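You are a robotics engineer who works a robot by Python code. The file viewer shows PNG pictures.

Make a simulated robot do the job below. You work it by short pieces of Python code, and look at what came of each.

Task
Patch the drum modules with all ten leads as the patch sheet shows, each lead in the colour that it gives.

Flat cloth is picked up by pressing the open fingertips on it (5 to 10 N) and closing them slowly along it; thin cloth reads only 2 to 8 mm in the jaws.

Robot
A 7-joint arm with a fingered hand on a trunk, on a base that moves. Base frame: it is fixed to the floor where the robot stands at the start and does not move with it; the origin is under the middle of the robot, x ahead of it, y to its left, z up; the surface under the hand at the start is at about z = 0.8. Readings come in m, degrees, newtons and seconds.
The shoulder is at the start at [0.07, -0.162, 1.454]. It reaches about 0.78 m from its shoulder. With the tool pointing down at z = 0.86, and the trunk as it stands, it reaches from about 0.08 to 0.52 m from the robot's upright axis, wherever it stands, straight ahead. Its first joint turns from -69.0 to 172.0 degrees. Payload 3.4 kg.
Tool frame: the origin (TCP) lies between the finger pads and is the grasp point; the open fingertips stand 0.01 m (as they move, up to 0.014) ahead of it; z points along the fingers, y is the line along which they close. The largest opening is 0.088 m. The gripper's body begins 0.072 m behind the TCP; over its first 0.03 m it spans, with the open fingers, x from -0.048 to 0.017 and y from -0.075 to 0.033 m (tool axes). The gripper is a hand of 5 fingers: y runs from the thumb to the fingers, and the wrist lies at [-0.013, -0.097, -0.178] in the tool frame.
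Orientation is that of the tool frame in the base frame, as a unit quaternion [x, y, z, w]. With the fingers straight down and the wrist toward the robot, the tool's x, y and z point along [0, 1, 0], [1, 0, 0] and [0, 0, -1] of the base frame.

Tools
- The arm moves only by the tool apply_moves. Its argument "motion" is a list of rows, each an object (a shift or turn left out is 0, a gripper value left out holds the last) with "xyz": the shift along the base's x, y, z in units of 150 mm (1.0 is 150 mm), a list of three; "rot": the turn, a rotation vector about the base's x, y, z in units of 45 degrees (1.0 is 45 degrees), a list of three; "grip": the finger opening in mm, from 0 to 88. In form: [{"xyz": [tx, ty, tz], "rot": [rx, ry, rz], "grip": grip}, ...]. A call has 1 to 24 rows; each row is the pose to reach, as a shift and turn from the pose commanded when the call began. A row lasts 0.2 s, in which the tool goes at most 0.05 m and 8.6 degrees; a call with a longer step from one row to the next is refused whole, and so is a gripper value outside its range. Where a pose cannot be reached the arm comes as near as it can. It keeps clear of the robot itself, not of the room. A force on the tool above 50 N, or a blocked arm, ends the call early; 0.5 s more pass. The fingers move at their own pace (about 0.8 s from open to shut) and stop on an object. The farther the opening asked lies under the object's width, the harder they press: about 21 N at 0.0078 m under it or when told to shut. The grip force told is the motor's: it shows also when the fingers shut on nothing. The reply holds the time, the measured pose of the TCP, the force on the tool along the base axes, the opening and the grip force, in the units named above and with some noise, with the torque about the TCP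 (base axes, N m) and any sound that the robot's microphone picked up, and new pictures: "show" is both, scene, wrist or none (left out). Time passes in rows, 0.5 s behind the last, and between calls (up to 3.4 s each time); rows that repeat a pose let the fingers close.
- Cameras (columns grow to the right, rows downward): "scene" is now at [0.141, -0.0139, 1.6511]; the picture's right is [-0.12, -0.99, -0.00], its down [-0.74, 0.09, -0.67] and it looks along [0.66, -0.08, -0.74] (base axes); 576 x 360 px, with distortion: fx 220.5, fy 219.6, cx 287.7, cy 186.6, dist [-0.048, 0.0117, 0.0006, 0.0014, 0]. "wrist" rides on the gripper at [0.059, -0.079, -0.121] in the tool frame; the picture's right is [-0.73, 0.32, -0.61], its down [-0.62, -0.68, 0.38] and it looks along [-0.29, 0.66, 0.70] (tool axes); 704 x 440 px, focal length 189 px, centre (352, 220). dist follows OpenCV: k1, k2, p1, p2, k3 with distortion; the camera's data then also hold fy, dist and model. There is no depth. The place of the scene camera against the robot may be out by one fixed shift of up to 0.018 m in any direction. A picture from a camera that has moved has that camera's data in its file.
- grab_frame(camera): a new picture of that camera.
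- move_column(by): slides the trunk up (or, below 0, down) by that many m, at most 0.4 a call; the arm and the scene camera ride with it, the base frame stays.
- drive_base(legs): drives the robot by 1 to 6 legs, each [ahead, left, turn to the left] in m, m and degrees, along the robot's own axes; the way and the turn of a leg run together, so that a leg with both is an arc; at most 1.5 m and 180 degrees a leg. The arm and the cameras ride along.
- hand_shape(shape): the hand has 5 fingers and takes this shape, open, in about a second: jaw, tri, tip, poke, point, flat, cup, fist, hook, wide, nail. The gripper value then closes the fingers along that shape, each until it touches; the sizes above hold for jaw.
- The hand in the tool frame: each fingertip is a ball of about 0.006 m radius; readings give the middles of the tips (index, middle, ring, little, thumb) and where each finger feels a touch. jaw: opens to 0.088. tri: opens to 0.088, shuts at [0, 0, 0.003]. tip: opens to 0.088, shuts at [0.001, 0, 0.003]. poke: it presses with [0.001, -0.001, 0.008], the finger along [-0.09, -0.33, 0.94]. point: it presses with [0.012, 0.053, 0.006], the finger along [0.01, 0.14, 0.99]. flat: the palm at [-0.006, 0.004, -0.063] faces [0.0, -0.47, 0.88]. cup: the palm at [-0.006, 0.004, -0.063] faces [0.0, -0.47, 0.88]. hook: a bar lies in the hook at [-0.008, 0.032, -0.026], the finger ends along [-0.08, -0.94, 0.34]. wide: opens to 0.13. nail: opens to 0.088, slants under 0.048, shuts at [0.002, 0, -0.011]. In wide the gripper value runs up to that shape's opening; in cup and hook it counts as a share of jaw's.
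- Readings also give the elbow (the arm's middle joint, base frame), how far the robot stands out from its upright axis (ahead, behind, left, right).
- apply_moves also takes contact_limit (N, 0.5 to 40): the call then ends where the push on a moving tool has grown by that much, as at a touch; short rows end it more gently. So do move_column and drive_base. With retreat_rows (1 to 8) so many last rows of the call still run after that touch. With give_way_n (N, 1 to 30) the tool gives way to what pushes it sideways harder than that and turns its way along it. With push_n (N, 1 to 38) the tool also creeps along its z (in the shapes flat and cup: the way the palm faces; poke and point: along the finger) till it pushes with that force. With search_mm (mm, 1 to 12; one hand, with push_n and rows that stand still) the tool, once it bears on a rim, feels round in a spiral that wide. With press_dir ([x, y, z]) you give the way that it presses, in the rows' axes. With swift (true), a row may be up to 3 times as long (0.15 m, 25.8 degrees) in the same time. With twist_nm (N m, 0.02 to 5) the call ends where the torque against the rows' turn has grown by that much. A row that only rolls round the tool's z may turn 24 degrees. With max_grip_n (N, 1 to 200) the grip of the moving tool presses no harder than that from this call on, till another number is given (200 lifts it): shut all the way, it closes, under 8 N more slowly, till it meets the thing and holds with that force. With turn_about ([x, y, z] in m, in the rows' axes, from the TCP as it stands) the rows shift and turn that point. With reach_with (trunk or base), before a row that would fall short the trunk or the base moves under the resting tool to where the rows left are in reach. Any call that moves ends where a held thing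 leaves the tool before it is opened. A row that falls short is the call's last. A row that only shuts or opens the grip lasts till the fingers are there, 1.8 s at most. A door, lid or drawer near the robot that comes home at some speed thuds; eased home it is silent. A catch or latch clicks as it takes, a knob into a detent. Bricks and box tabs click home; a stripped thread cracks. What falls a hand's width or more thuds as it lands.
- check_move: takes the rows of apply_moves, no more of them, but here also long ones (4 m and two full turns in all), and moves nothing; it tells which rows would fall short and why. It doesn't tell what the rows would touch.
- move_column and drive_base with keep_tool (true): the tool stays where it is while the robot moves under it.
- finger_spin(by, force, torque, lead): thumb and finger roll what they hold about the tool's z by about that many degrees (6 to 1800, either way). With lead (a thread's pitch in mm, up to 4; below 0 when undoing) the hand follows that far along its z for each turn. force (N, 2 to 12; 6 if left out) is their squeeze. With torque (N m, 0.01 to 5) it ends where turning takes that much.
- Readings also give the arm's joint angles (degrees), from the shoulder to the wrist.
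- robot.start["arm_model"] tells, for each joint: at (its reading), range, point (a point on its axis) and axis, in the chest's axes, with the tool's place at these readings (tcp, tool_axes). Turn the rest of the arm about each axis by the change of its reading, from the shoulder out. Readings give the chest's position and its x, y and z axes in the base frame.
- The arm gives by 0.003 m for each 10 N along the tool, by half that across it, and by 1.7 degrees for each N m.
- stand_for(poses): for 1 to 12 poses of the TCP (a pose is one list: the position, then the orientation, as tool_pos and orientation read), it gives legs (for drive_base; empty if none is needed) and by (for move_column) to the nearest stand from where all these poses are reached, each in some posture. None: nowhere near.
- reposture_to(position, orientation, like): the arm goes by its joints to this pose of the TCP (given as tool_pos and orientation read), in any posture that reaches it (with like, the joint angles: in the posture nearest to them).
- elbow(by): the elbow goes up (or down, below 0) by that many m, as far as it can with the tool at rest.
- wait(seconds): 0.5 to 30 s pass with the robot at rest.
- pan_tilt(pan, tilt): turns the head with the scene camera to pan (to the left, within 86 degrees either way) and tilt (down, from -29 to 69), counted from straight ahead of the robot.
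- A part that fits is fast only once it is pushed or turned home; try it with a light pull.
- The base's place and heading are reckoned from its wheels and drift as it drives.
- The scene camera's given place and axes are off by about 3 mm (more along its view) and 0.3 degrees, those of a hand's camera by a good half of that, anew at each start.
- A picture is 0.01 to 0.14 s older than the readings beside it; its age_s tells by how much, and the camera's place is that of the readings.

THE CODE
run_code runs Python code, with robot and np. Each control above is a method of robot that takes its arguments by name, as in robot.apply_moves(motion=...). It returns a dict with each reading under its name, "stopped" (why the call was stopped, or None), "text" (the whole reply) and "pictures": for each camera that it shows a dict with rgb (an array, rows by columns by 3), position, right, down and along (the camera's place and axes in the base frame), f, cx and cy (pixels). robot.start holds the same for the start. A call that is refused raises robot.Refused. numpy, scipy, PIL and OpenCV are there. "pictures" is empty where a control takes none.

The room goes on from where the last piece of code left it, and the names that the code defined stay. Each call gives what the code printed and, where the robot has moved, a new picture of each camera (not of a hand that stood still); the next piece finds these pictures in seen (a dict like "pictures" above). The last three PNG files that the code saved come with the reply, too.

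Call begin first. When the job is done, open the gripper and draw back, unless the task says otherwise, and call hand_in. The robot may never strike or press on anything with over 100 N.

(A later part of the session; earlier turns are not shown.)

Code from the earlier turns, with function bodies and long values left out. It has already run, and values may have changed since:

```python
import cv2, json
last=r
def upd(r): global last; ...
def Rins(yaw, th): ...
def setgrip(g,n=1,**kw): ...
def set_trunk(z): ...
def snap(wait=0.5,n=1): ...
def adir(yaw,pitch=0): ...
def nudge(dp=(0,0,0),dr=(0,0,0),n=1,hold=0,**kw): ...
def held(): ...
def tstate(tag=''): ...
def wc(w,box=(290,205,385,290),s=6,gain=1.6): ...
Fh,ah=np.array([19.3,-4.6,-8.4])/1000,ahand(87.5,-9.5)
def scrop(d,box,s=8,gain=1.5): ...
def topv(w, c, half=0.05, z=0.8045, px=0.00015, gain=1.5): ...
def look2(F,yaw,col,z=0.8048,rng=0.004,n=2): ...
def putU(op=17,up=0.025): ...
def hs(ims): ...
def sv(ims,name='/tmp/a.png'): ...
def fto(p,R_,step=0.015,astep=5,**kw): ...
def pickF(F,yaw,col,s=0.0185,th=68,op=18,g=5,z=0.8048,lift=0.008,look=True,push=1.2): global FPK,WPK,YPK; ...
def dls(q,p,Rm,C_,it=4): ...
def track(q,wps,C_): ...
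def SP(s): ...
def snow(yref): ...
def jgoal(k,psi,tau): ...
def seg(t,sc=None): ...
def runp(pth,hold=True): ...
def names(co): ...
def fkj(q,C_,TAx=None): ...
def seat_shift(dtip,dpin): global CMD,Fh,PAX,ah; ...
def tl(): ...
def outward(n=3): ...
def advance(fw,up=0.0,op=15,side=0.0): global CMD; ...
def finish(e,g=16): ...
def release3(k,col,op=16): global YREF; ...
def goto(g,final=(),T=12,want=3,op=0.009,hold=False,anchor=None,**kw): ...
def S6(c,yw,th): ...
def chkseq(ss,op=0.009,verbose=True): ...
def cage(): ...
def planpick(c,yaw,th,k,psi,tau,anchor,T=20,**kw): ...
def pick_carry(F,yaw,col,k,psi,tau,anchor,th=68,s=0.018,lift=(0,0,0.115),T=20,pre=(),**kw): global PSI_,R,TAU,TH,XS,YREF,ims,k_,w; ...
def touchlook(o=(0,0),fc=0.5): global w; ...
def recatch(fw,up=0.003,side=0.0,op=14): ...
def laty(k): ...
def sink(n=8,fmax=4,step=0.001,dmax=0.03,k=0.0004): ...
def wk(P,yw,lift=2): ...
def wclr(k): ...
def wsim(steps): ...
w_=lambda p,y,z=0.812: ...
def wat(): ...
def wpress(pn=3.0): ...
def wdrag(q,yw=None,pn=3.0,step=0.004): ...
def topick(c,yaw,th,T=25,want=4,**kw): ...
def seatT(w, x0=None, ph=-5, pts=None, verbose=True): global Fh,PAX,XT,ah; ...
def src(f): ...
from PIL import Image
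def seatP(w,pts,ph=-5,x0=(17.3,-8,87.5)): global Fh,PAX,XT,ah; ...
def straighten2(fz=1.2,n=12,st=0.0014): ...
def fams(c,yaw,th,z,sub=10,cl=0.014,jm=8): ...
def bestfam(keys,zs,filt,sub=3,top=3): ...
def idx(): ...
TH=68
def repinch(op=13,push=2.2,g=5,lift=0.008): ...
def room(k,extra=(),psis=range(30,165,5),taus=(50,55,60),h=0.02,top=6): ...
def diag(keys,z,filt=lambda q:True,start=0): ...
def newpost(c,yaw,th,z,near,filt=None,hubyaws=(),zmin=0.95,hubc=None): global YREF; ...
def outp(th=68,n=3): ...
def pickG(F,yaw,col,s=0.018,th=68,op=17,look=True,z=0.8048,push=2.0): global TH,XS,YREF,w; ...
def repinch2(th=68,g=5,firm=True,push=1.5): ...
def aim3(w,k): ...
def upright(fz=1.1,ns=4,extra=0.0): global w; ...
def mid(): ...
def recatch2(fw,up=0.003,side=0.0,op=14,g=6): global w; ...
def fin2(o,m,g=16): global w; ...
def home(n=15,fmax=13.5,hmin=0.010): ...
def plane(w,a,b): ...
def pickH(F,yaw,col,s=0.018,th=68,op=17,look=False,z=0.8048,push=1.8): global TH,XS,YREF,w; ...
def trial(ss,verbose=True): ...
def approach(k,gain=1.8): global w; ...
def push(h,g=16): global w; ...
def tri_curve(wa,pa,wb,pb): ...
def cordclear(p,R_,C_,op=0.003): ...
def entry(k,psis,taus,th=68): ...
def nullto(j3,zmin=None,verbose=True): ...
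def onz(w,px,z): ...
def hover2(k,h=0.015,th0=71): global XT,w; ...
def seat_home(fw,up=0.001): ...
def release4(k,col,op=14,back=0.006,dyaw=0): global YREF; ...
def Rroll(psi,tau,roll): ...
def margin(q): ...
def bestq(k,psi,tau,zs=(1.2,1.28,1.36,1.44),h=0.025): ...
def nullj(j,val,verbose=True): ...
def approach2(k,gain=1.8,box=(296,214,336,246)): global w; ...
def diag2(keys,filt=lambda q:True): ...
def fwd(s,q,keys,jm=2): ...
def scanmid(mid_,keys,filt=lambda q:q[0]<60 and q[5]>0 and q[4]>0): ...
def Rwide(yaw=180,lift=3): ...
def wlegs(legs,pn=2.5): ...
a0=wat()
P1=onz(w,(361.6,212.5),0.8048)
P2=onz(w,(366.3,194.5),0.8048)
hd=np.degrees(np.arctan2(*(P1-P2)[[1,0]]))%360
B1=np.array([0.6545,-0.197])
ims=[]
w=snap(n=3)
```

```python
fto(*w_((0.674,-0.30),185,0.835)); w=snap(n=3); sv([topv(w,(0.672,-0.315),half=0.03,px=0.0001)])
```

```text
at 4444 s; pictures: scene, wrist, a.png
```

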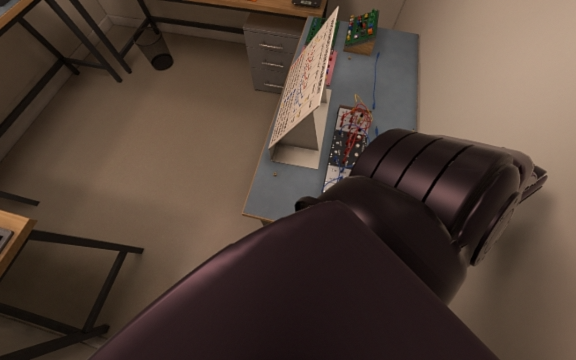

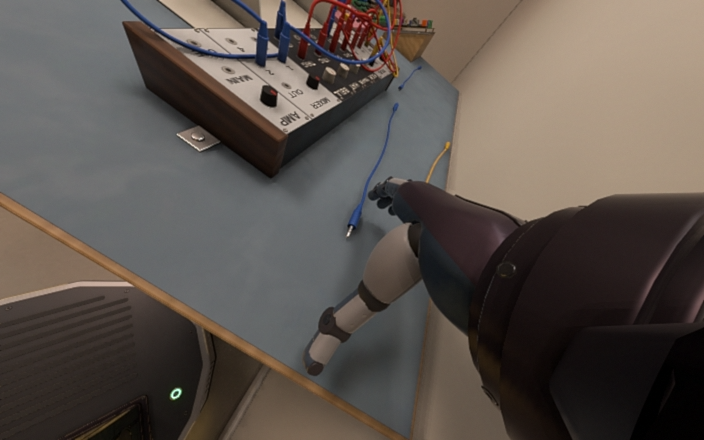

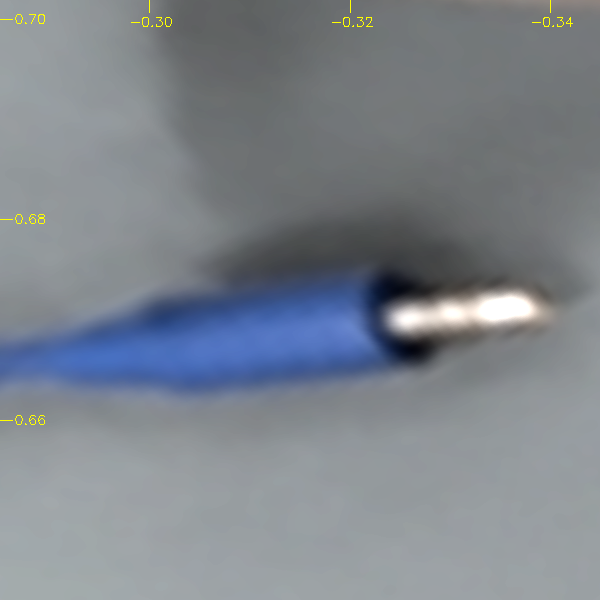

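```python
B1=np.array([0.669,-0.308])
fto(*w_(B1,186,0.826),step=0.008); wpress(3.0); ims=[]
ok=wlegs([(0.04,276),(0.042,278)],pn=3.0); sv(ims)
nudge([0,0,0.025],n=3); fto(*w_(wat()[:2]+[0,0.015],186,0.84)); w=snap(n=3); Image.fromarray(hs([topv(w,wat()[:2]+[0,-0.02],half=0.04,px=0.00015),topv(w,(0.63,-0.05),half=0.2,px=0.00075)])).save('/tmp/b.png')
```

```text
touch [ 0.668  -0.3085  0.8159] [ 0.6 -0.8  3.2]
  drag [ 0.6739 -0.3474  0.8086] [ 0.1 -0.1  1. ] [-33.7, 48.6, -70.6, 67.1, 114.1, 57.6, 10.9] 0.017
  drag [ 0.6774 -0.388   0.8072] [-1.   0.9  3.5] [-36.0, 43.7, -71.1, 64.1, 111.3, 61.6, 10.4] 0.011
  lost?
Traceback (most recent call last):
  File "code645", line 4, in <module>
    nudge([0,0,0.025],n=3); fto(*w_(wat()[:2]+[0,0.015],186,0.84)); w=snap(n=3); Image.fromarray(hs([topv(w,wat()[:2]+[0,-0.02],half=0.04,px=0.00015),topv(w,(0.63,-0.05),half=0.2,px=0.00075)])).save('/tmp/b.png')
                            ~~~^^^^^^^^^^^^^^^^^^^^^^^^^^^^^^^^^^^
  File "code341", line 1, in fto
    def fto(p,R_,step=0.015,astep=5,**kw): return follow(path(p,R_,step,astep),**kw)
                                                  ~~~~~~^^^^^^^^^^^^^^^^^^^^^^^^^^^^
Short: no room: 0.011 at [ 0.6821 -0.4528  0.8266]
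at 4456 s; pictures: scene, wrist, a.png
```

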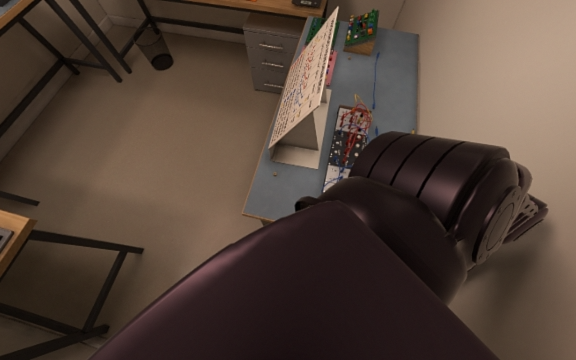

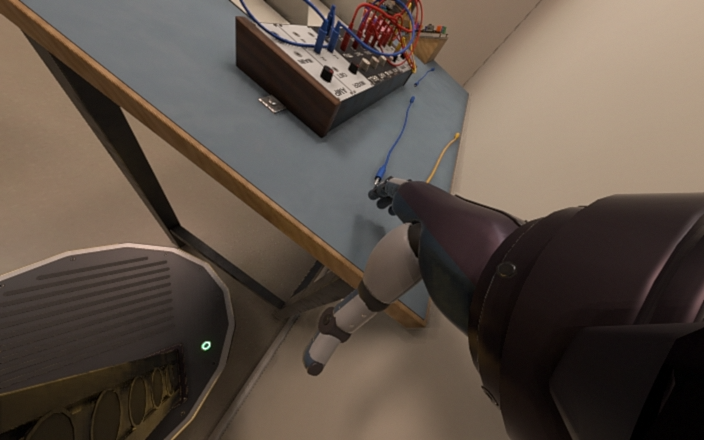

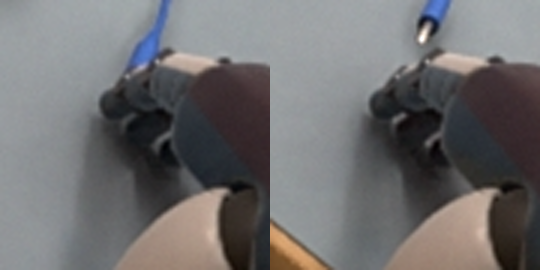

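```python
nudge([-0.03,0.03,0.03],n=4); fto(*w_((0.64,-0.27),186,0.90)); upd(robot.hand_shape(shape='nail')); setgrip(24); YREF=186; print(snow(YREF),last['joint angles'])
w=snap(n=2); F2,y2,rms,w=look2(np.array([0.670,-0.326,0.8048]),276,'b',rng=0.006); sv([IML,topv(w,(0.67,-0.315),half=0.04,px=0.00015)])
c=F2-adir(y2)*0.018
pth=[(0.60,-0.28,0.95,215,78,1.42),(0.60,-0.28,0.95,245,75,1.42),(0.60,-0.28,0.95,245,75,1.27),(0.635,-0.30,0.90,290,72,1.27),np.r_[c+[-0.004,0.008,0.03],300,68,1.27],np.r_[c+[0,0,0.002],300,68,1.27],np.r_[0.668,-0.385,0.82,300,68,1.27]]
print(trial(pth))
```

```text
[  0.6443  -0.343    0.9024 185.9497  79.9961   1.4178] [-39.3, 71.4, -64.0, 95.8, 124.3, 58.8, 3.1]
  plug [ 0.6853 -0.3253  0.8048] yaw 306.4 rms 0.16 | edge [0. 0.] 0.0
    [0.6, -0.28, 0.95, 215.0, 78.0, 1.42] m 22 arm 43 hand 46 wall [-35, 85, -64, 94, 100, 49, 8]
    [0.6, -0.28, 0.95, 245.0, 75.0, 1.42] m 31 arm 37 hand 35 wall [-30, 84, -64, 81, 58, 46, 26]
    [0.6, -0.28, 0.95, 245.0, 75.0, 1.27] m 17 arm 38 hand 35 wall [-36, 113, -77, 106, 72, 64, 18]
    [0.635, -0.3, 0.9, 290.0, 72.0, 1.27] m 18 arm 32 hand 30 wall [-45, 104, -58, 88, 28, 57, 19]
    [0.671, -0.303, 0.835, 300.0, 68.0, 1.27] m 18 arm 19 hand 26 wall [-43, 85, -41, 68, -9, 61, 38]
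    [0.675, -0.311, 0.807, 300.0, 68.0, 1.27] m 19 arm 15 hand 12 table [-37, 78, -41, 62, -17, 62, 41]
    [0.668, -0.385, 0.82, 300.0, 68.0, 1.27] m 16 arm 16 hand 13 table [-50, 86, -45, 84, 1, 45, 26]
True
at 4464 s; pictures: scene, wrist, a.png
```

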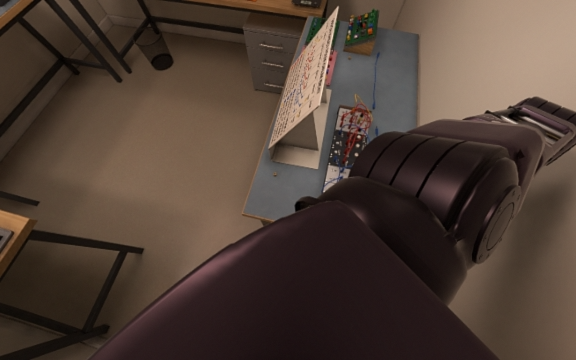

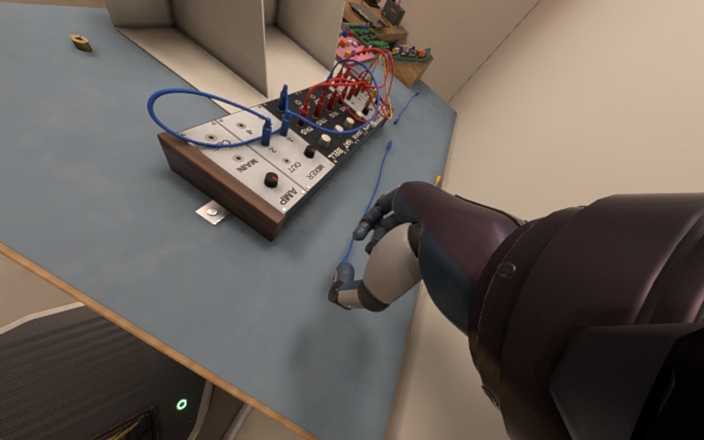

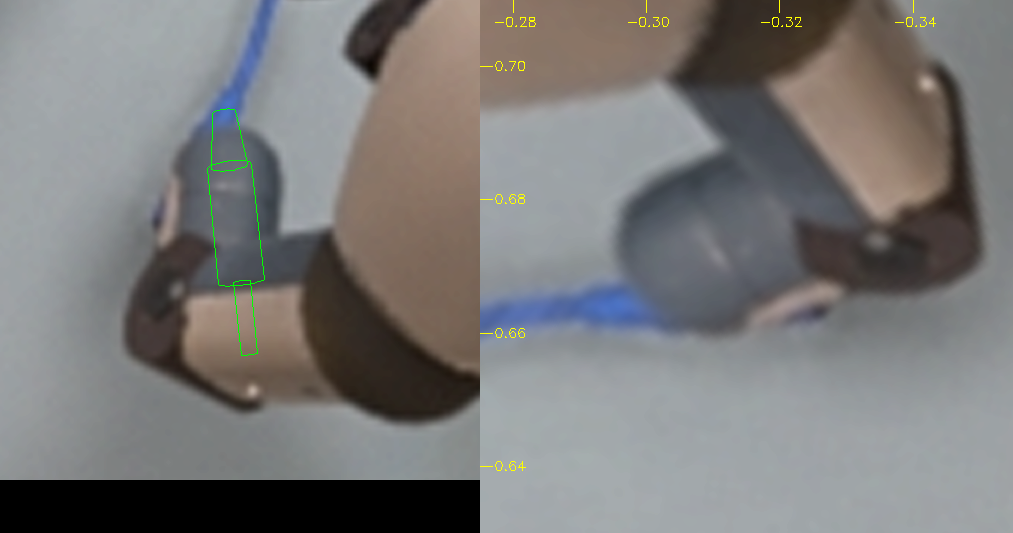

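```python
c=np.array([0.667,-0.308,0.8048])
pth=[(0.60,-0.28,0.95,215,78,1.42),(0.60,-0.28,0.95,245,75,1.42),(0.60,-0.28,0.95,245,75,1.27),(0.635,-0.30,0.90,290,72,1.27),np.r_[c+[-0.006,0.012,0.028],296,68,1.27]]
if trial(pth,False):
    runp([np.array(x,float) for x in pth],hold=False); F2,y2,rms,w=look2(np.array([0.668,-0.326,0.8048]),274,'b',rng=0.006); sv([IML,topv(w,(0.67,-0.315),half=0.04,px=0.00015)])
```

```text
[0.6, -0.28, 0.95, 215.0, 78.0, 1.42] w 23.8 f 0.1 [-36, 85, -64, 95, 100, 49, 7] 0.054
   [0.6, -0.28, 0.95, 245.0, 75.0, 1.42] w 23.8 f 0.1 [-31, 85, -64, 83, 59, 46, 24] 0.038
   [0.6, -0.28, 0.95, 245.0, 75.0, 1.27] w 23.8 f 0.0 [-34, 113, -79, 107, 71, 62, 17] 0.038
   [0.64, -0.3, 0.9, 290.0, 72.0, 1.27] w 23.8 f 0.1 [-46, 104, -57, 88, 28, 57, 19] 0.044
   [0.66, -0.3, 0.83, 296.0, 68.0, 1.27] w 23.8 f 0.1 [-43, 84, -40, 68, -7, 60, 41] 0.029
  plug [ 0.6676 -0.3267  0.8048] yaw 276.9 rms 0.28 | edge [ 0.2 -1.1] 1.3
at 4475 s; pictures: scene, wrist, a.png
```

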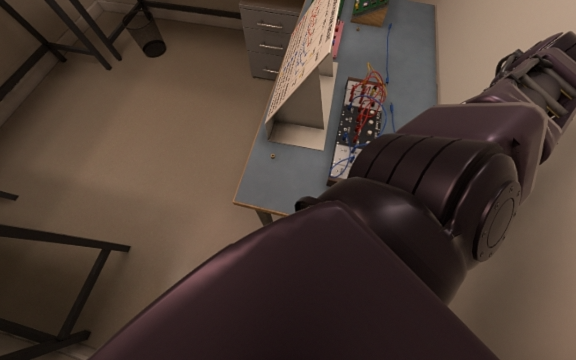

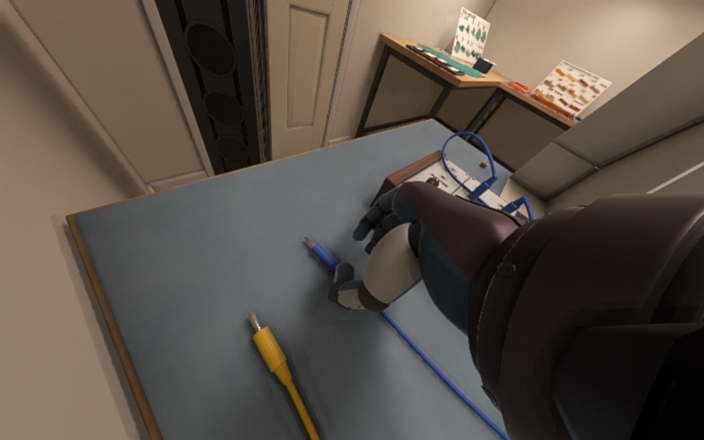

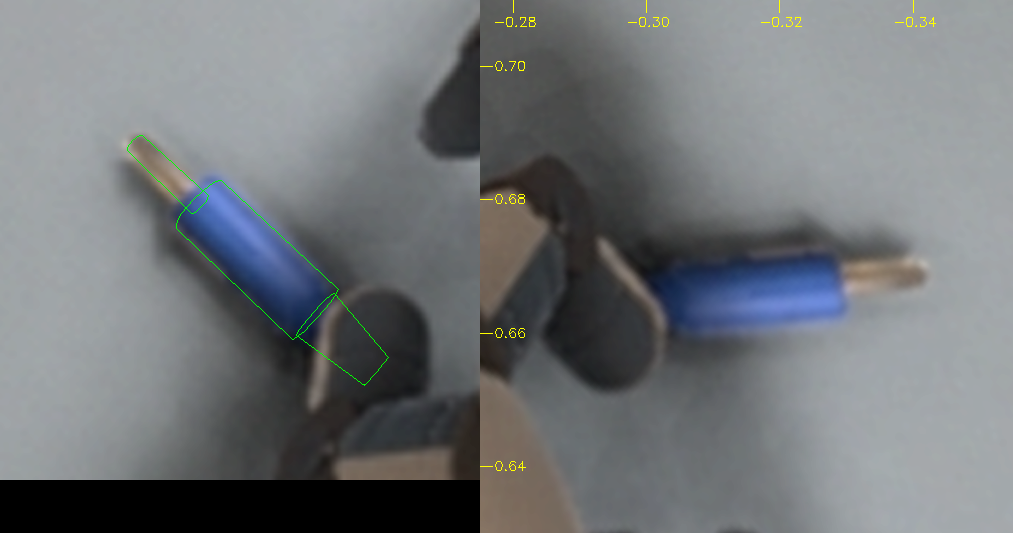

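```python
c=np.array([0.6678,-0.3280,0.8048])-adir(276.5)*0.016
pth=[np.r_[c+[0,0,0.002],293,68,1.27],np.r_[0.672,-0.35,0.815,302,68,1.27],np.r_[0.678,-0.395,0.815,308,68,1.27]]
if trial(pth):
    ok=pickF(c+adir(293)*0.018,293,'b',s=0.018,op=19,look=False,push=1.8); YREF=293; print(ok); w=snap(n=2); XT=(17,-10,70); im=seatT(w); sv([im,wc(w)])
```

```text
[0.666, -0.312, 0.807, 293.0, 68.0, 1.27] m 20 arm 21 hand 12 table [-41, 78, -40, 64, -10, 60, 42]
    [0.672, -0.35, 0.815, 302.0, 68.0, 1.27] m 19 arm 19 hand 14 table [-47, 83, -41, 76, -9, 52, 34]
    [0.678, -0.395, 0.815, 308.0, 68.0, 1.27] m 17 arm 17 hand 20 table [-49, 85, -45, 86, -8, 43, 27]
  down -0.3  shut -1.2 w 6.1 f 5.0 Fz 1.3 sep 17.9 I[  3.4   6.7 -11.2] T[  2.4 -11.2 -11.8] t0[-0.1 -1.3  2.3] t4[-0.6  5.1  0.6]
  lift w 4.0 f 5.2 Fz 0.1 sep 18.0 I[  2.3   7.3 -10.6] T[  1.5 -10.7 -11.1] t0[ 0.9 -4.   1.8] t4[-0.8  4.9  1.3]
True
  seat s 16.9 z -11.0 theta 69.2 ym -1.7 tip [31.3 -4.4 -0.1] n 37 rms 1.06
at 4485 s; pictures: scene, wrist, a.png
```

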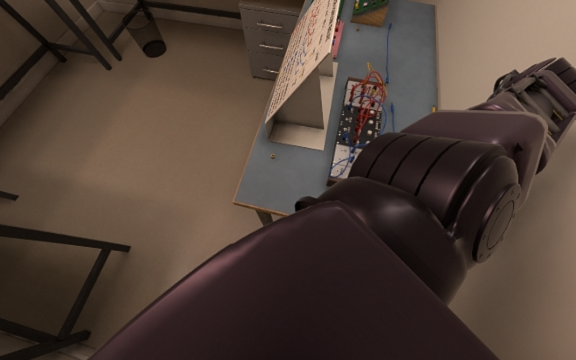

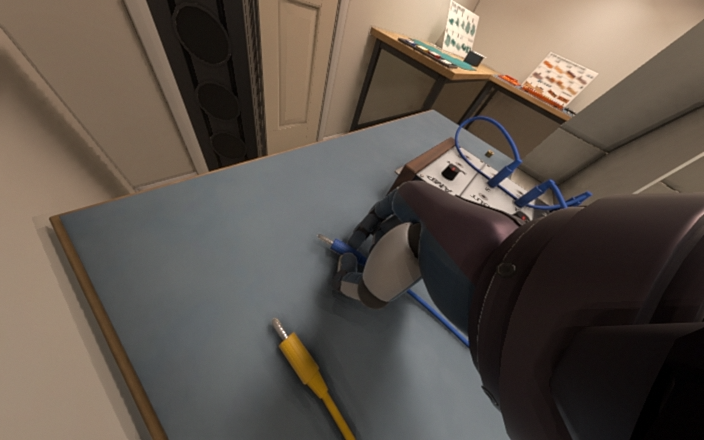

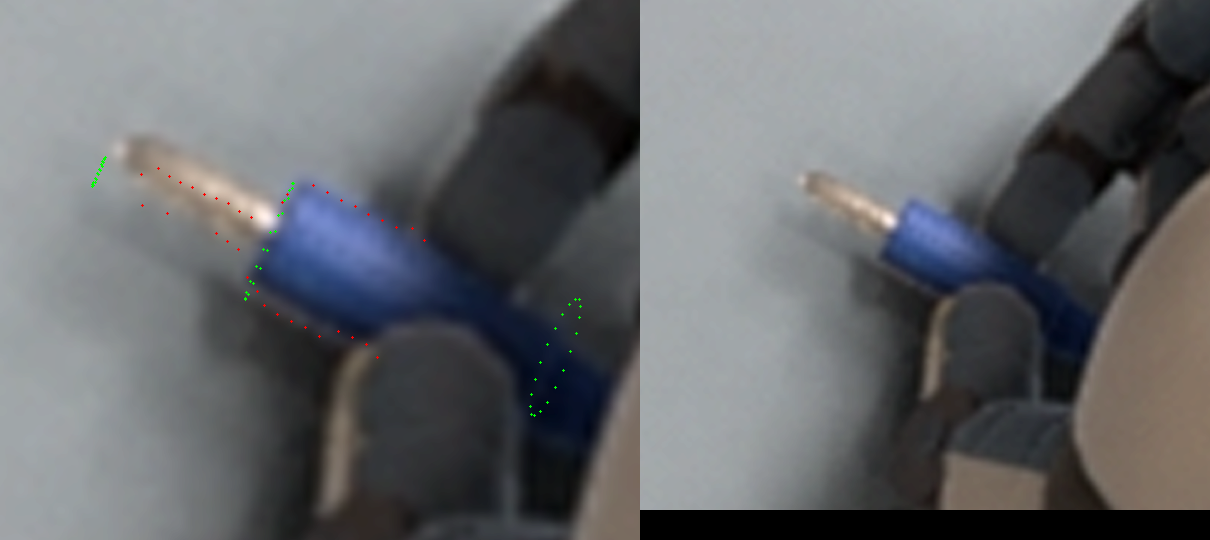

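```python
pth=[(0.672,-0.35,0.815,302,68,1.27),(0.678,-0.407,0.815,308,68,1.27),(0.664,-0.375,0.815,305,68,1.27)]
ims=[]
if trial(pth):
    runp([np.array(x,float) for x in pth]); p_,R_=putU(op=19,up=0.016); Fg=p_+R_.apply(Fh); Fg[2]=0.8048; nudge(-adir(305)*0.012,n=2,hold=2); F2,y2,rms,w=look2(Fg,300,'b',rng=0.005); sv([IML,topv(w,F2[:2],half=0.04,px=0.00015)])
```

```text
[0.672, -0.35, 0.815, 302.0, 68.0, 1.27] m 19 arm 19 hand 18 table [-47, 83, -42, 76, -9, 52, 34]
    [0.678, -0.407, 0.815, 308.0, 68.0, 1.27] m 17 arm 17 hand 20 table [-49, 85, -47, 88, -6, 40, 26]
    [0.664, -0.375, 0.815, 305.0, 68.0, 1.27] m 18 arm 20 hand 20 table [-45, 85, -46, 83, -8, 45, 32]
   [0.67, -0.35, 0.82, 302.0, 68.0, 1.27] w 4.0 f 5.2 [-46, 83, -42, 76, -10, 52, 35] 0.019
   [0.68, -0.41, 0.82, 308.0, 68.0, 1.27] w 4.0 f 4.8 [-51, 84, -44, 87, -9, 41, 28] 0.016
   [0.66, -0.38, 0.82, 305.0, 68.0, 1.27] w 4.0 f 4.6 [-47, 84, -43, 83, -11, 45, 34] 0.030
  plug [ 0.6695 -0.3894  0.8048] yaw 299.4 rms 0.28 | edge [ 0.6 -0.2] 2.2
at 4495 s; pictures: scene, wrist, a.png
```

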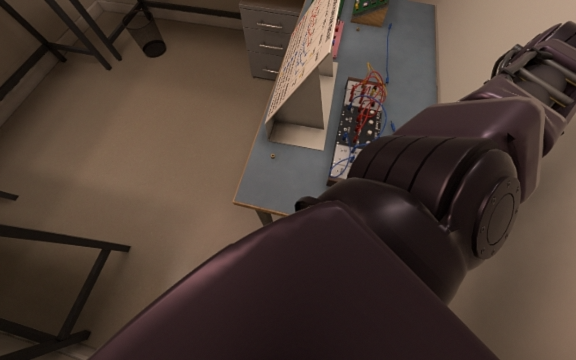

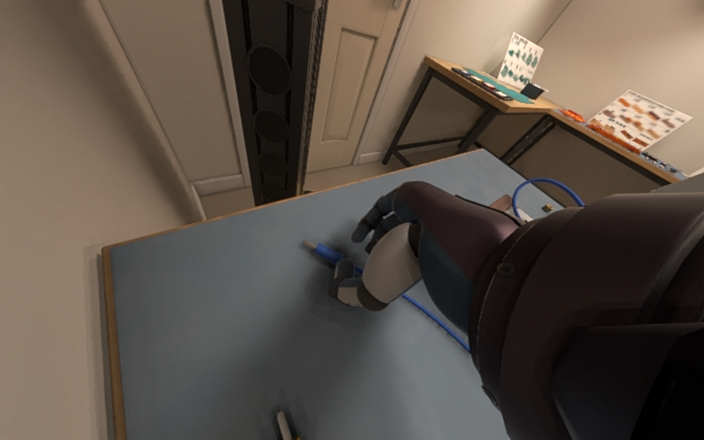

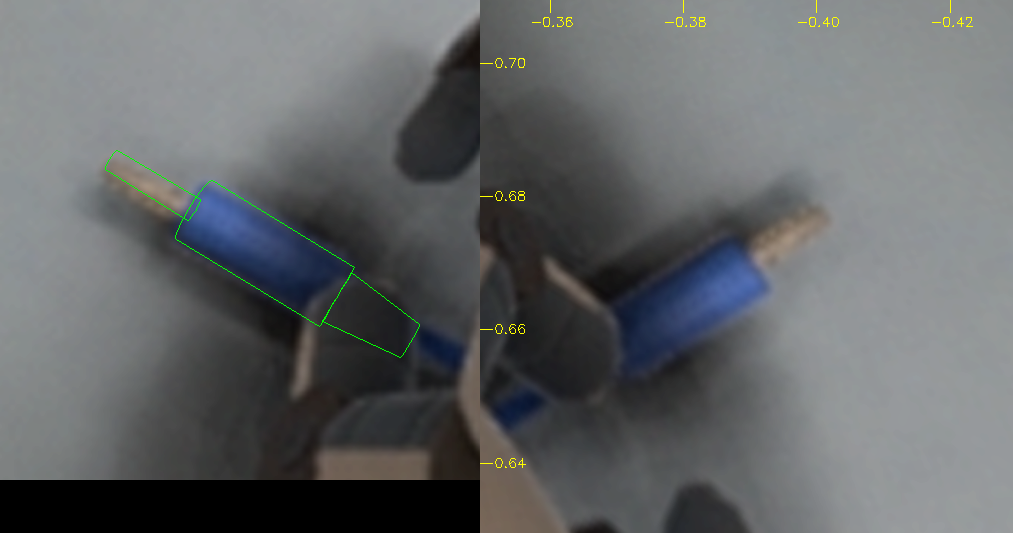

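```python
def pickI(F,yaw,col,s=0.018,th=68,op=17,look=False,z=0.8048,push=1.8):
    global XT,YREF,TH,w
    TH=th; ok=pickF(F,yaw%360,col,s=s,th=th,op=op,look=look,z=z,push=push); YREF=yaw
    if not ok: w=snap(n=1); sv([IML,wc(w)]); return False
    o=outp(th); print('  outward %.1f'%o)
    if o>2.8 or last['grip_width']<0.005: repinch2(th,firm=False)
    XT=(19,-10,th+1); w=snap(n=2); im=seatT(w); sv([im,wc(w)]); return held()
ok=pickI(np.array([0.6700,-0.3898,0.8048]),301,'b'); print(ok)
k_='M3'; PSI_,TAU=34,55; R=Rins(PSI_,TAU); g,fin=jgoal(k_,PSI_,TAU)
car=[(0.65,-0.355,0.85,296,70,1.27),(0.63,-0.32,0.91,282,73,1.27),(0.60,-0.27,0.95,248,76,1.27),(0.60,-0.27,0.95,248,76,1.44),(0.55,-0.245,0.97,238,100,1.44),(0.49,-0.232,0.965,240,124,1.44)]
print(trial(car))
```

```text
down -0.0  shut -0.1 w 6.0 f 3.2 Fz 1.5 sep 20.0 I[ 2.6  7.6 -9.6] T[  2.2 -12.2 -12.6] t0[-0.7 -2.7  0.1] t4[-0.1  5.2  1.1]
  lift w 5.4 f 3.3 Fz 0.3 sep 20.0 I[ 2.6  7.6 -9.6] T[  2.2 -12.2 -12.6] t0[-0.2 -4.2 -0.5] t4[-0.7  5.8  1.2]
  outward 1.4
  seat s 19.0 z -11.0 theta 64.1 ym -2.3 tip [32.1 -5.2  3.4] n 46 rms 1.13
True
    [0.65, -0.355, 0.85, 296.0, 70.0, 1.27] m 16 arm 30 hand 29 table [-50, 94, -49, 88, 16, 48, 20]
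    [0.63, -0.32, 0.91, 282.0, 73.0, 1.27] m 17 arm 38 hand 34 case [-44, 107, -64, 96, 41, 57, 11]
    [0.6, -0.27, 0.95, 248.0, 76.0, 1.27] m 18 arm 33 hand 31 wall [-37, 114, -76, 105, 70, 63, 18]
    [0.6, -0.27, 0.95, 248.0, 76.0, 1.44] m 21 arm 39 hand 37 wall [-31, 80, -58, 74, 47, 43, 31]
    [0.55, -0.245, 0.97, 238.0, 100.0, 1.44] m 28 arm 54 hand 52 wall [-38, 87, -49, 102, 118, 39, -41]
    [0.49, -0.232, 0.965, 240.0, 124.0, 1.44] m 20 arm 69 hand 78 M1 [-25, 74, -47, 109, 144, 57, -95]
True
at 4503 s; pictures: scene, wrist, a.png
```

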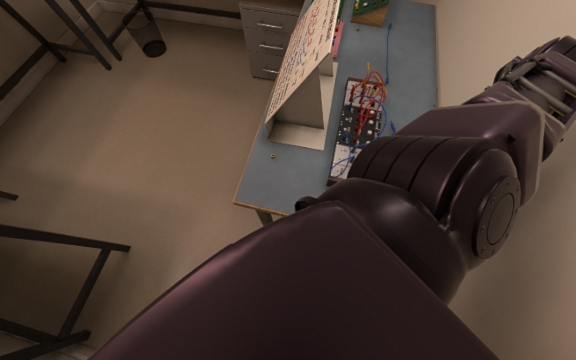

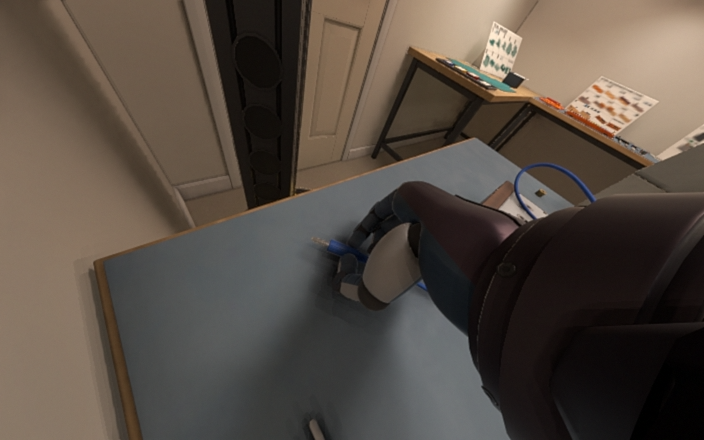

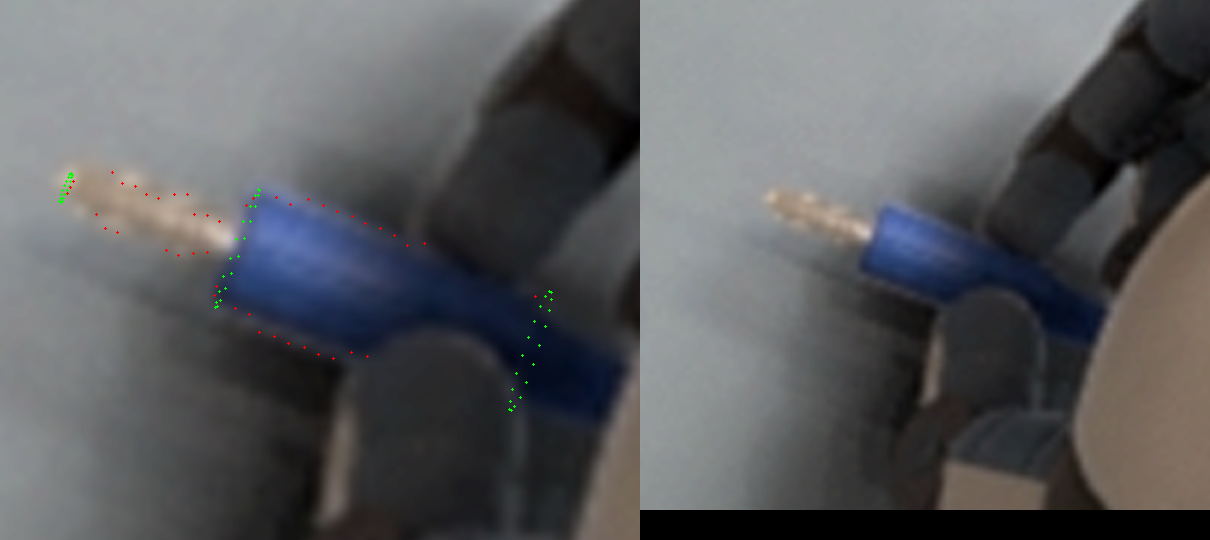

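```python
ims=[]; ok=runp([np.array(x,float) for x in car]); w=snap(n=2); Image.fromarray(scrop(w,(100,40,560,440),s=2,gain=1.4)).save('/tmp/b.png'); sv([cv2.resize(i,None,fx=0.45,fy=0.45) for i in ims])
```

```text
[0.65, -0.36, 0.85, 296.0, 70.0, 1.27] w 5.4 f 3.1 [-54, 94, -46, 88, 17, 47, 19] 0.035
   [0.63, -0.32, 0.91, 282.0, 73.0, 1.27] w 5.4 f 3.1 [-45, 106, -64, 95, 41, 57, 11] 0.036
   [0.6, -0.27, 0.95, 248.0, 76.0, 1.27] w 5.4 f 2.9 [-37, 114, -76, 106, 70, 63, 16] 0.040
   [0.6, -0.27, 0.95, 248.0, 76.0, 1.44] w 5.3 f 3.2 [-32, 80, -57, 76, 49, 43, 29] 0.040
   [0.55, -0.24, 0.97, 238.0, 100.0, 1.44] w 5.2 f 3.0 [-38, 87, -49, 102, 118, 40, -41] 0.078
   [0.49, -0.23, 0.96, 240.0, 124.0, 1.44] w 2.7 f 2.8 [-25, 74, -47, 110, 145, 58, -96] 0.070
at 4523 s; pictures: scene, wrist, b.png, a.png
```

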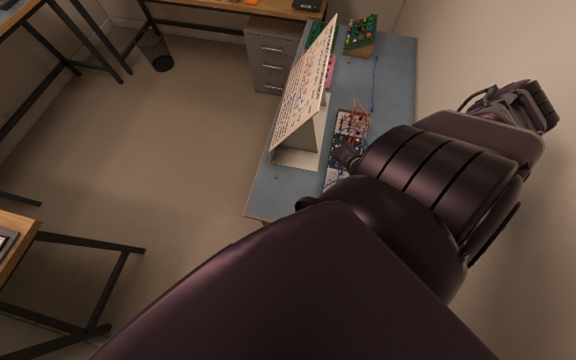

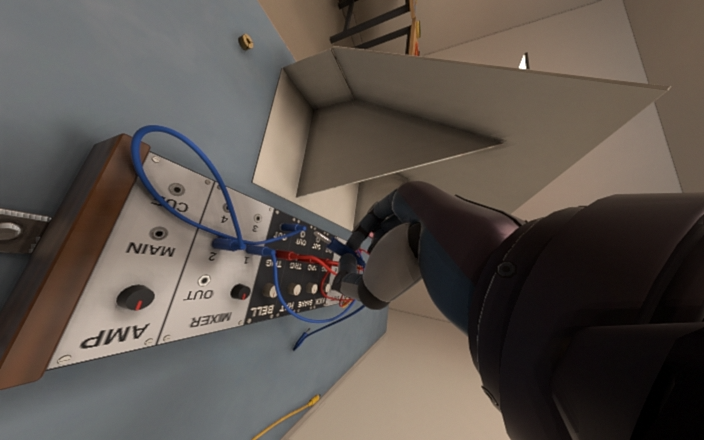

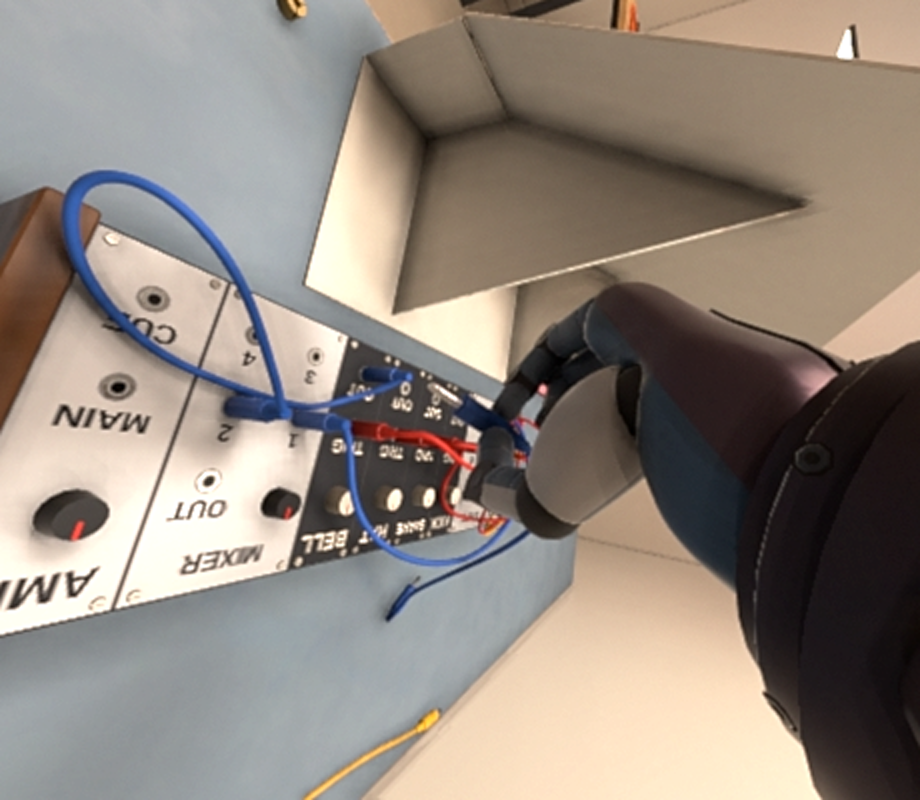

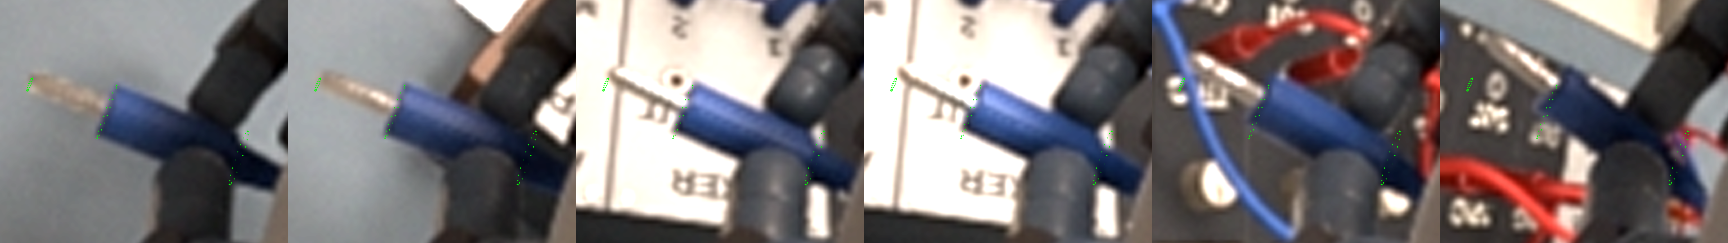

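```python
tstate(); print(onz(w,(295,349),0.8048),onz(w,(306,332),0.8048))
ims=[]; ok=runp([np.array(x,float) for x in [(0.55,-0.235,0.955,232,100,1.44),(0.62,-0.25,0.90,205,82,1.44)]]); tstate(); w=snap(n=2); Image.fromarray(scrop(w,(100,40,560,440),s=2,gain=1.4)).save('/tmp/b.png'); sv(ims)
```

```text
w 2.6 f 2.8 Fz -0.1 sep 17.1 I[  3.1   5.8 -10.2] T[  1.5 -11.2 -11. ] t0[-1.  -3.3  1.8] t4[0.6 3.8 2.6]
[ 0.6484 -0.0506  0.8048] [ 0.6265 -0.0262  0.8048]
   [0.55, -0.24, 0.96, 232.0, 100.0, 1.44] w 3.4 f 3.5 [-37, 83, -46, 100, 124, 38, -44] 0.074
   [0.62, -0.25, 0.9, 205.0, 82.0, 1.44] w 3.4 f 3.7 [-40, 69, -45, 77, 100, 35, 7] 0.042
 w 3.4 f 3.0 Fz -0.5 sep 16.2 I[  3.1   5.8 -10.2] T[  2.6 -10.3 -11.9] t0[-1.7 -3.9  2.4] t4[-1.3  3.1  3.4]
at 4530 s; pictures: scene, wrist, b.png, a.png
```

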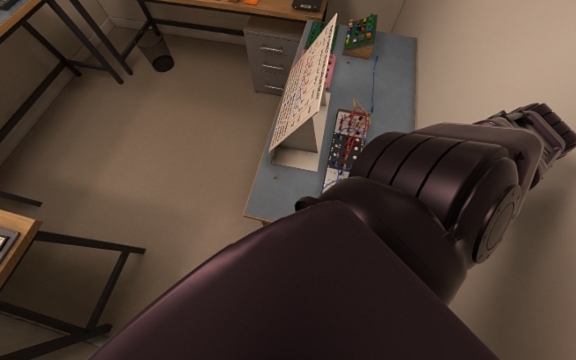

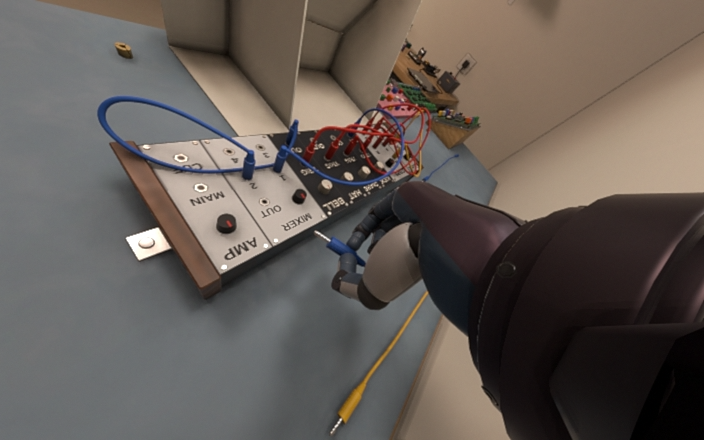

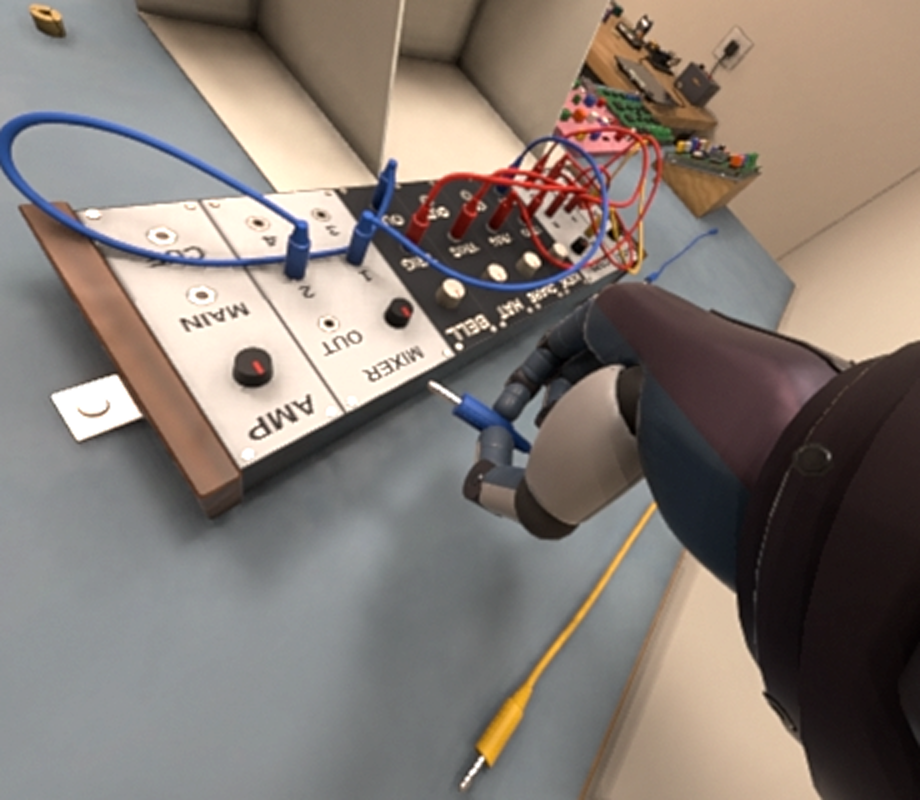

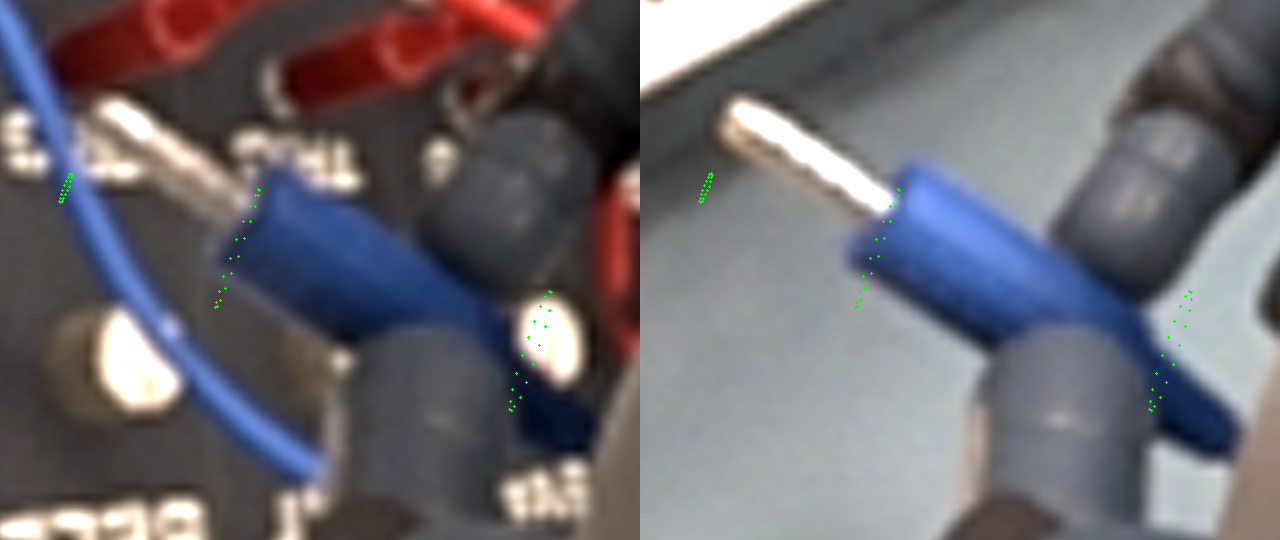

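```python
pth=[(0.645,-0.31,0.85,188,74,1.44),(0.645,-0.32,0.82,186,68,1.44)]
ims=[]
if trial(pth):
    runp([np.array(x,float) for x in pth]); p_,R_=putU(op=19,up=0.016); Fg=p_+R_.apply(Fh); Fg[2]=0.8048; nudge(-adir(186)*0.004,n=2,hold=2); F2,y2,rms,w=look2(Fg,176,'b',rng=0.005); sv([IML,topv(w,F2[:2],half=0.04,px=0.00015),topv(w,(0.66,-0.1),half=0.14,px=0.00053)])
```

```text
[0.645, -0.31, 0.85, 188.0, 74.0, 1.44] m 27 arm 29 hand 26 wall [-38, 53, -46, 64, 95, 41, 22]
    [0.645, -0.32, 0.82, 186.0, 68.0, 1.44] m 30 arm 16 hand 14 wall [-30, 44, -53, 45, 80, 45, 43]
   [0.64, -0.31, 0.85, 188.0, 74.0, 1.44] w 3.4 f 3.4 [-39, 53, -46, 65, 95, 41, 22] 0.027
   [0.64, -0.32, 0.82, 186.0, 68.0, 1.44] w 3.6 f 2.7 [-30, 44, -52, 46, 81, 44, 42] 0.018
  plug [ 0.6258 -0.3281  0.8048] yaw 212.3 rms 0.19 | edge [-0.6 -0.1] -0.9
at 4542 s; pictures: scene, wrist, a.png
```

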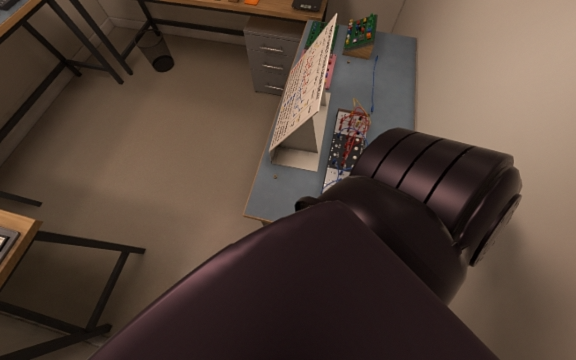

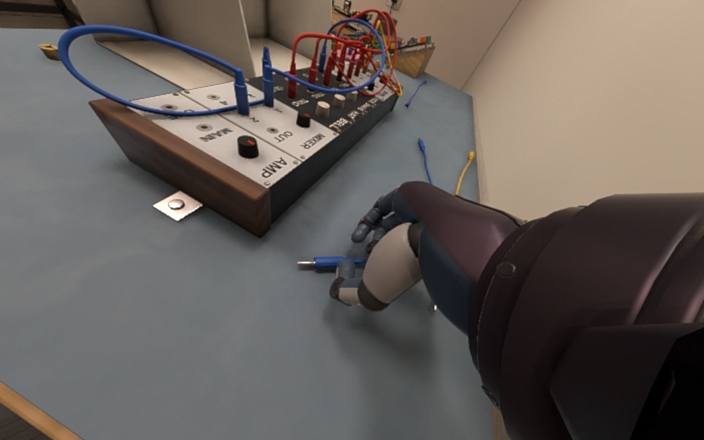

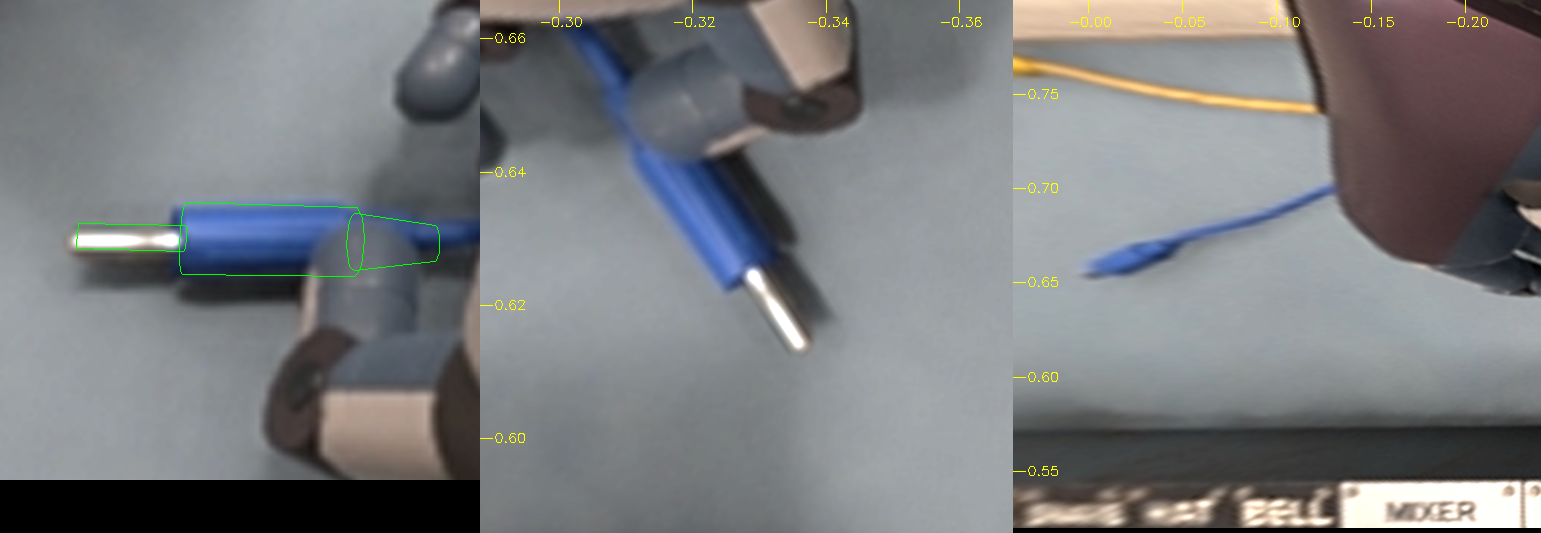

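```python
Fn=np.array([0.6250,-0.3285,0.8048]); c=Fn-adir(212)*0.017
pth=[np.r_[c+[0,0,0.02],206,75,1.44],np.r_[c+[0,0,0.002],206,75,1.44],(0.645,-0.37,0.815,195,75,1.44),(0.642,-0.412,0.815,190,73,1.44),(0.62,-0.40,0.812,192,68,1.44),(0.59,-0.375,0.87,205,76,1.44),(0.55,-0.33,0.925,228,92,1.44),(0.51,-0.275,0.95,240,114,1.44),(0.485,-0.24,0.955,240,127,1.44)]
print(trial(pth))
```

```text
[0.639, -0.319, 0.825, 206.0, 75.0, 1.44] m 35 arm 14 hand 11 wall [-28, 49, -56, 47, 71, 43, 34]
    [0.639, -0.319, 0.807, 206.0, 75.0, 1.44] m 33 arm 14 hand 12 wall [-23, 43, -60, 35, 66, 45, 42]
    [0.645, -0.37, 0.815, 195.0, 75.0, 1.44] m 30 arm 15 hand 13 wall [-36, 43, -48, 53, 82, 43, 24]
    [0.642, -0.412, 0.815, 190.0, 73.0, 1.44] m 27 arm 23 hand 20 wall [-39, 39, -46, 56, 85, 46, 20]
    [0.62, -0.4, 0.812, 192.0, 68.0, 1.44] m 28 arm 28 hand 17 table [-35, 39, -49, 53, 79, 47, 29]
    [0.59, -0.375, 0.87, 205.0, 76.0, 1.44] m 20 arm 18 hand 23 case [-46, 54, -40, 82, 96, 40, -4]
    [0.55, -0.33, 0.925, 228.0, 92.0, 1.44] m 19 arm 18 hand 31 case [-46, 70, -39, 102, 119, 40, -45]
    [0.51, -0.275, 0.95, 240.0, 114.0, 1.44] m 21 arm 39 hand 60 M2 [-36, 73, -42, 109, 137, 50, -84]
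    [0.485, -0.24, 0.955, 240.0, 127.0, 1.44] m 21 arm 55 hand 64 M2 [-28, 67, -42, 108, 143, 59, -102]
True
at 4542 s; pictures: none, as the robot has not moved
```

```python
ok=pickF(c+adir(205)*0.018,205,'b',s=0.018,th=77,op=18,look=False,push=1.8); YREF=205; print(ok)
ims=[]
if ok:
    runp([np.array(x,float) for x in [(0.645,-0.37,0.815,195,76,1.44),(0.642,-0.414,0.815,188,74,1.44),(0.622,-0.405,0.814,186,72,1.44)]])
    w=snap(n=2); XT=(19,-10,77); im=seatT(w); p_,R_=putU(op=19,up=0.016); Fg=p_+R_.apply(Fh); Fg[2]=0.8048; nudge(-adir(186)*0.004,n=2,hold=2); F2,y2,rms,w=look2(Fg,195,'b',rng=0.005); sv([IML,topv(w,F2[:2],half=0.04,px=0.00015),topv(w,(0.66,-0.15),half=0.14,px=0.00053)])
```

```text
down -0.2  shut -1.5 w 5.2 f 4.9 Fz 1.5 sep 20.0 I[ 3.5  7.7 -9.5] T[  2.4 -12.2 -11.5] t0[-0.9 -4.9 -0.2] t4[0.1 5.7 1.4]
  lift w 4.7 f 5.4 Fz -0.2 sep 18.6 I[  2.8   6.9 -10.7] T[  2.1 -11.7 -11.6] t0[-0.4 -3.9  0.7] t4[0.5 4.3 1.5]
True
   [0.64, -0.37, 0.82, 195.0, 76.0, 1.44] w 4.7 f 4.8 [-37, 43, -45, 55, 83, 42, 20] 0.026
   [0.64, -0.41, 0.82, 188.0, 74.0, 1.44] w 4.7 f 5.1 [-41, 38, -43, 58, 87, 45, 18] 0.031
   [0.62, -0.4, 0.81, 186.0, 72.0, 1.44] w 4.7 f 5.2 [-41, 38, -40, 62, 90, 43, 15] 0.036
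  seat s 17.3 z -9.3 theta 76.9 ym -2.4 tip [32.9 -5.1 -2.2] n 40 rms 1.08
  plug [ 0.6073 -0.4127  0.8048] yaw 209.3 rms 0.23 | edge [-0.7 -0.4] -0.9
at 4567 s; pictures: scene, wrist, a.png
```

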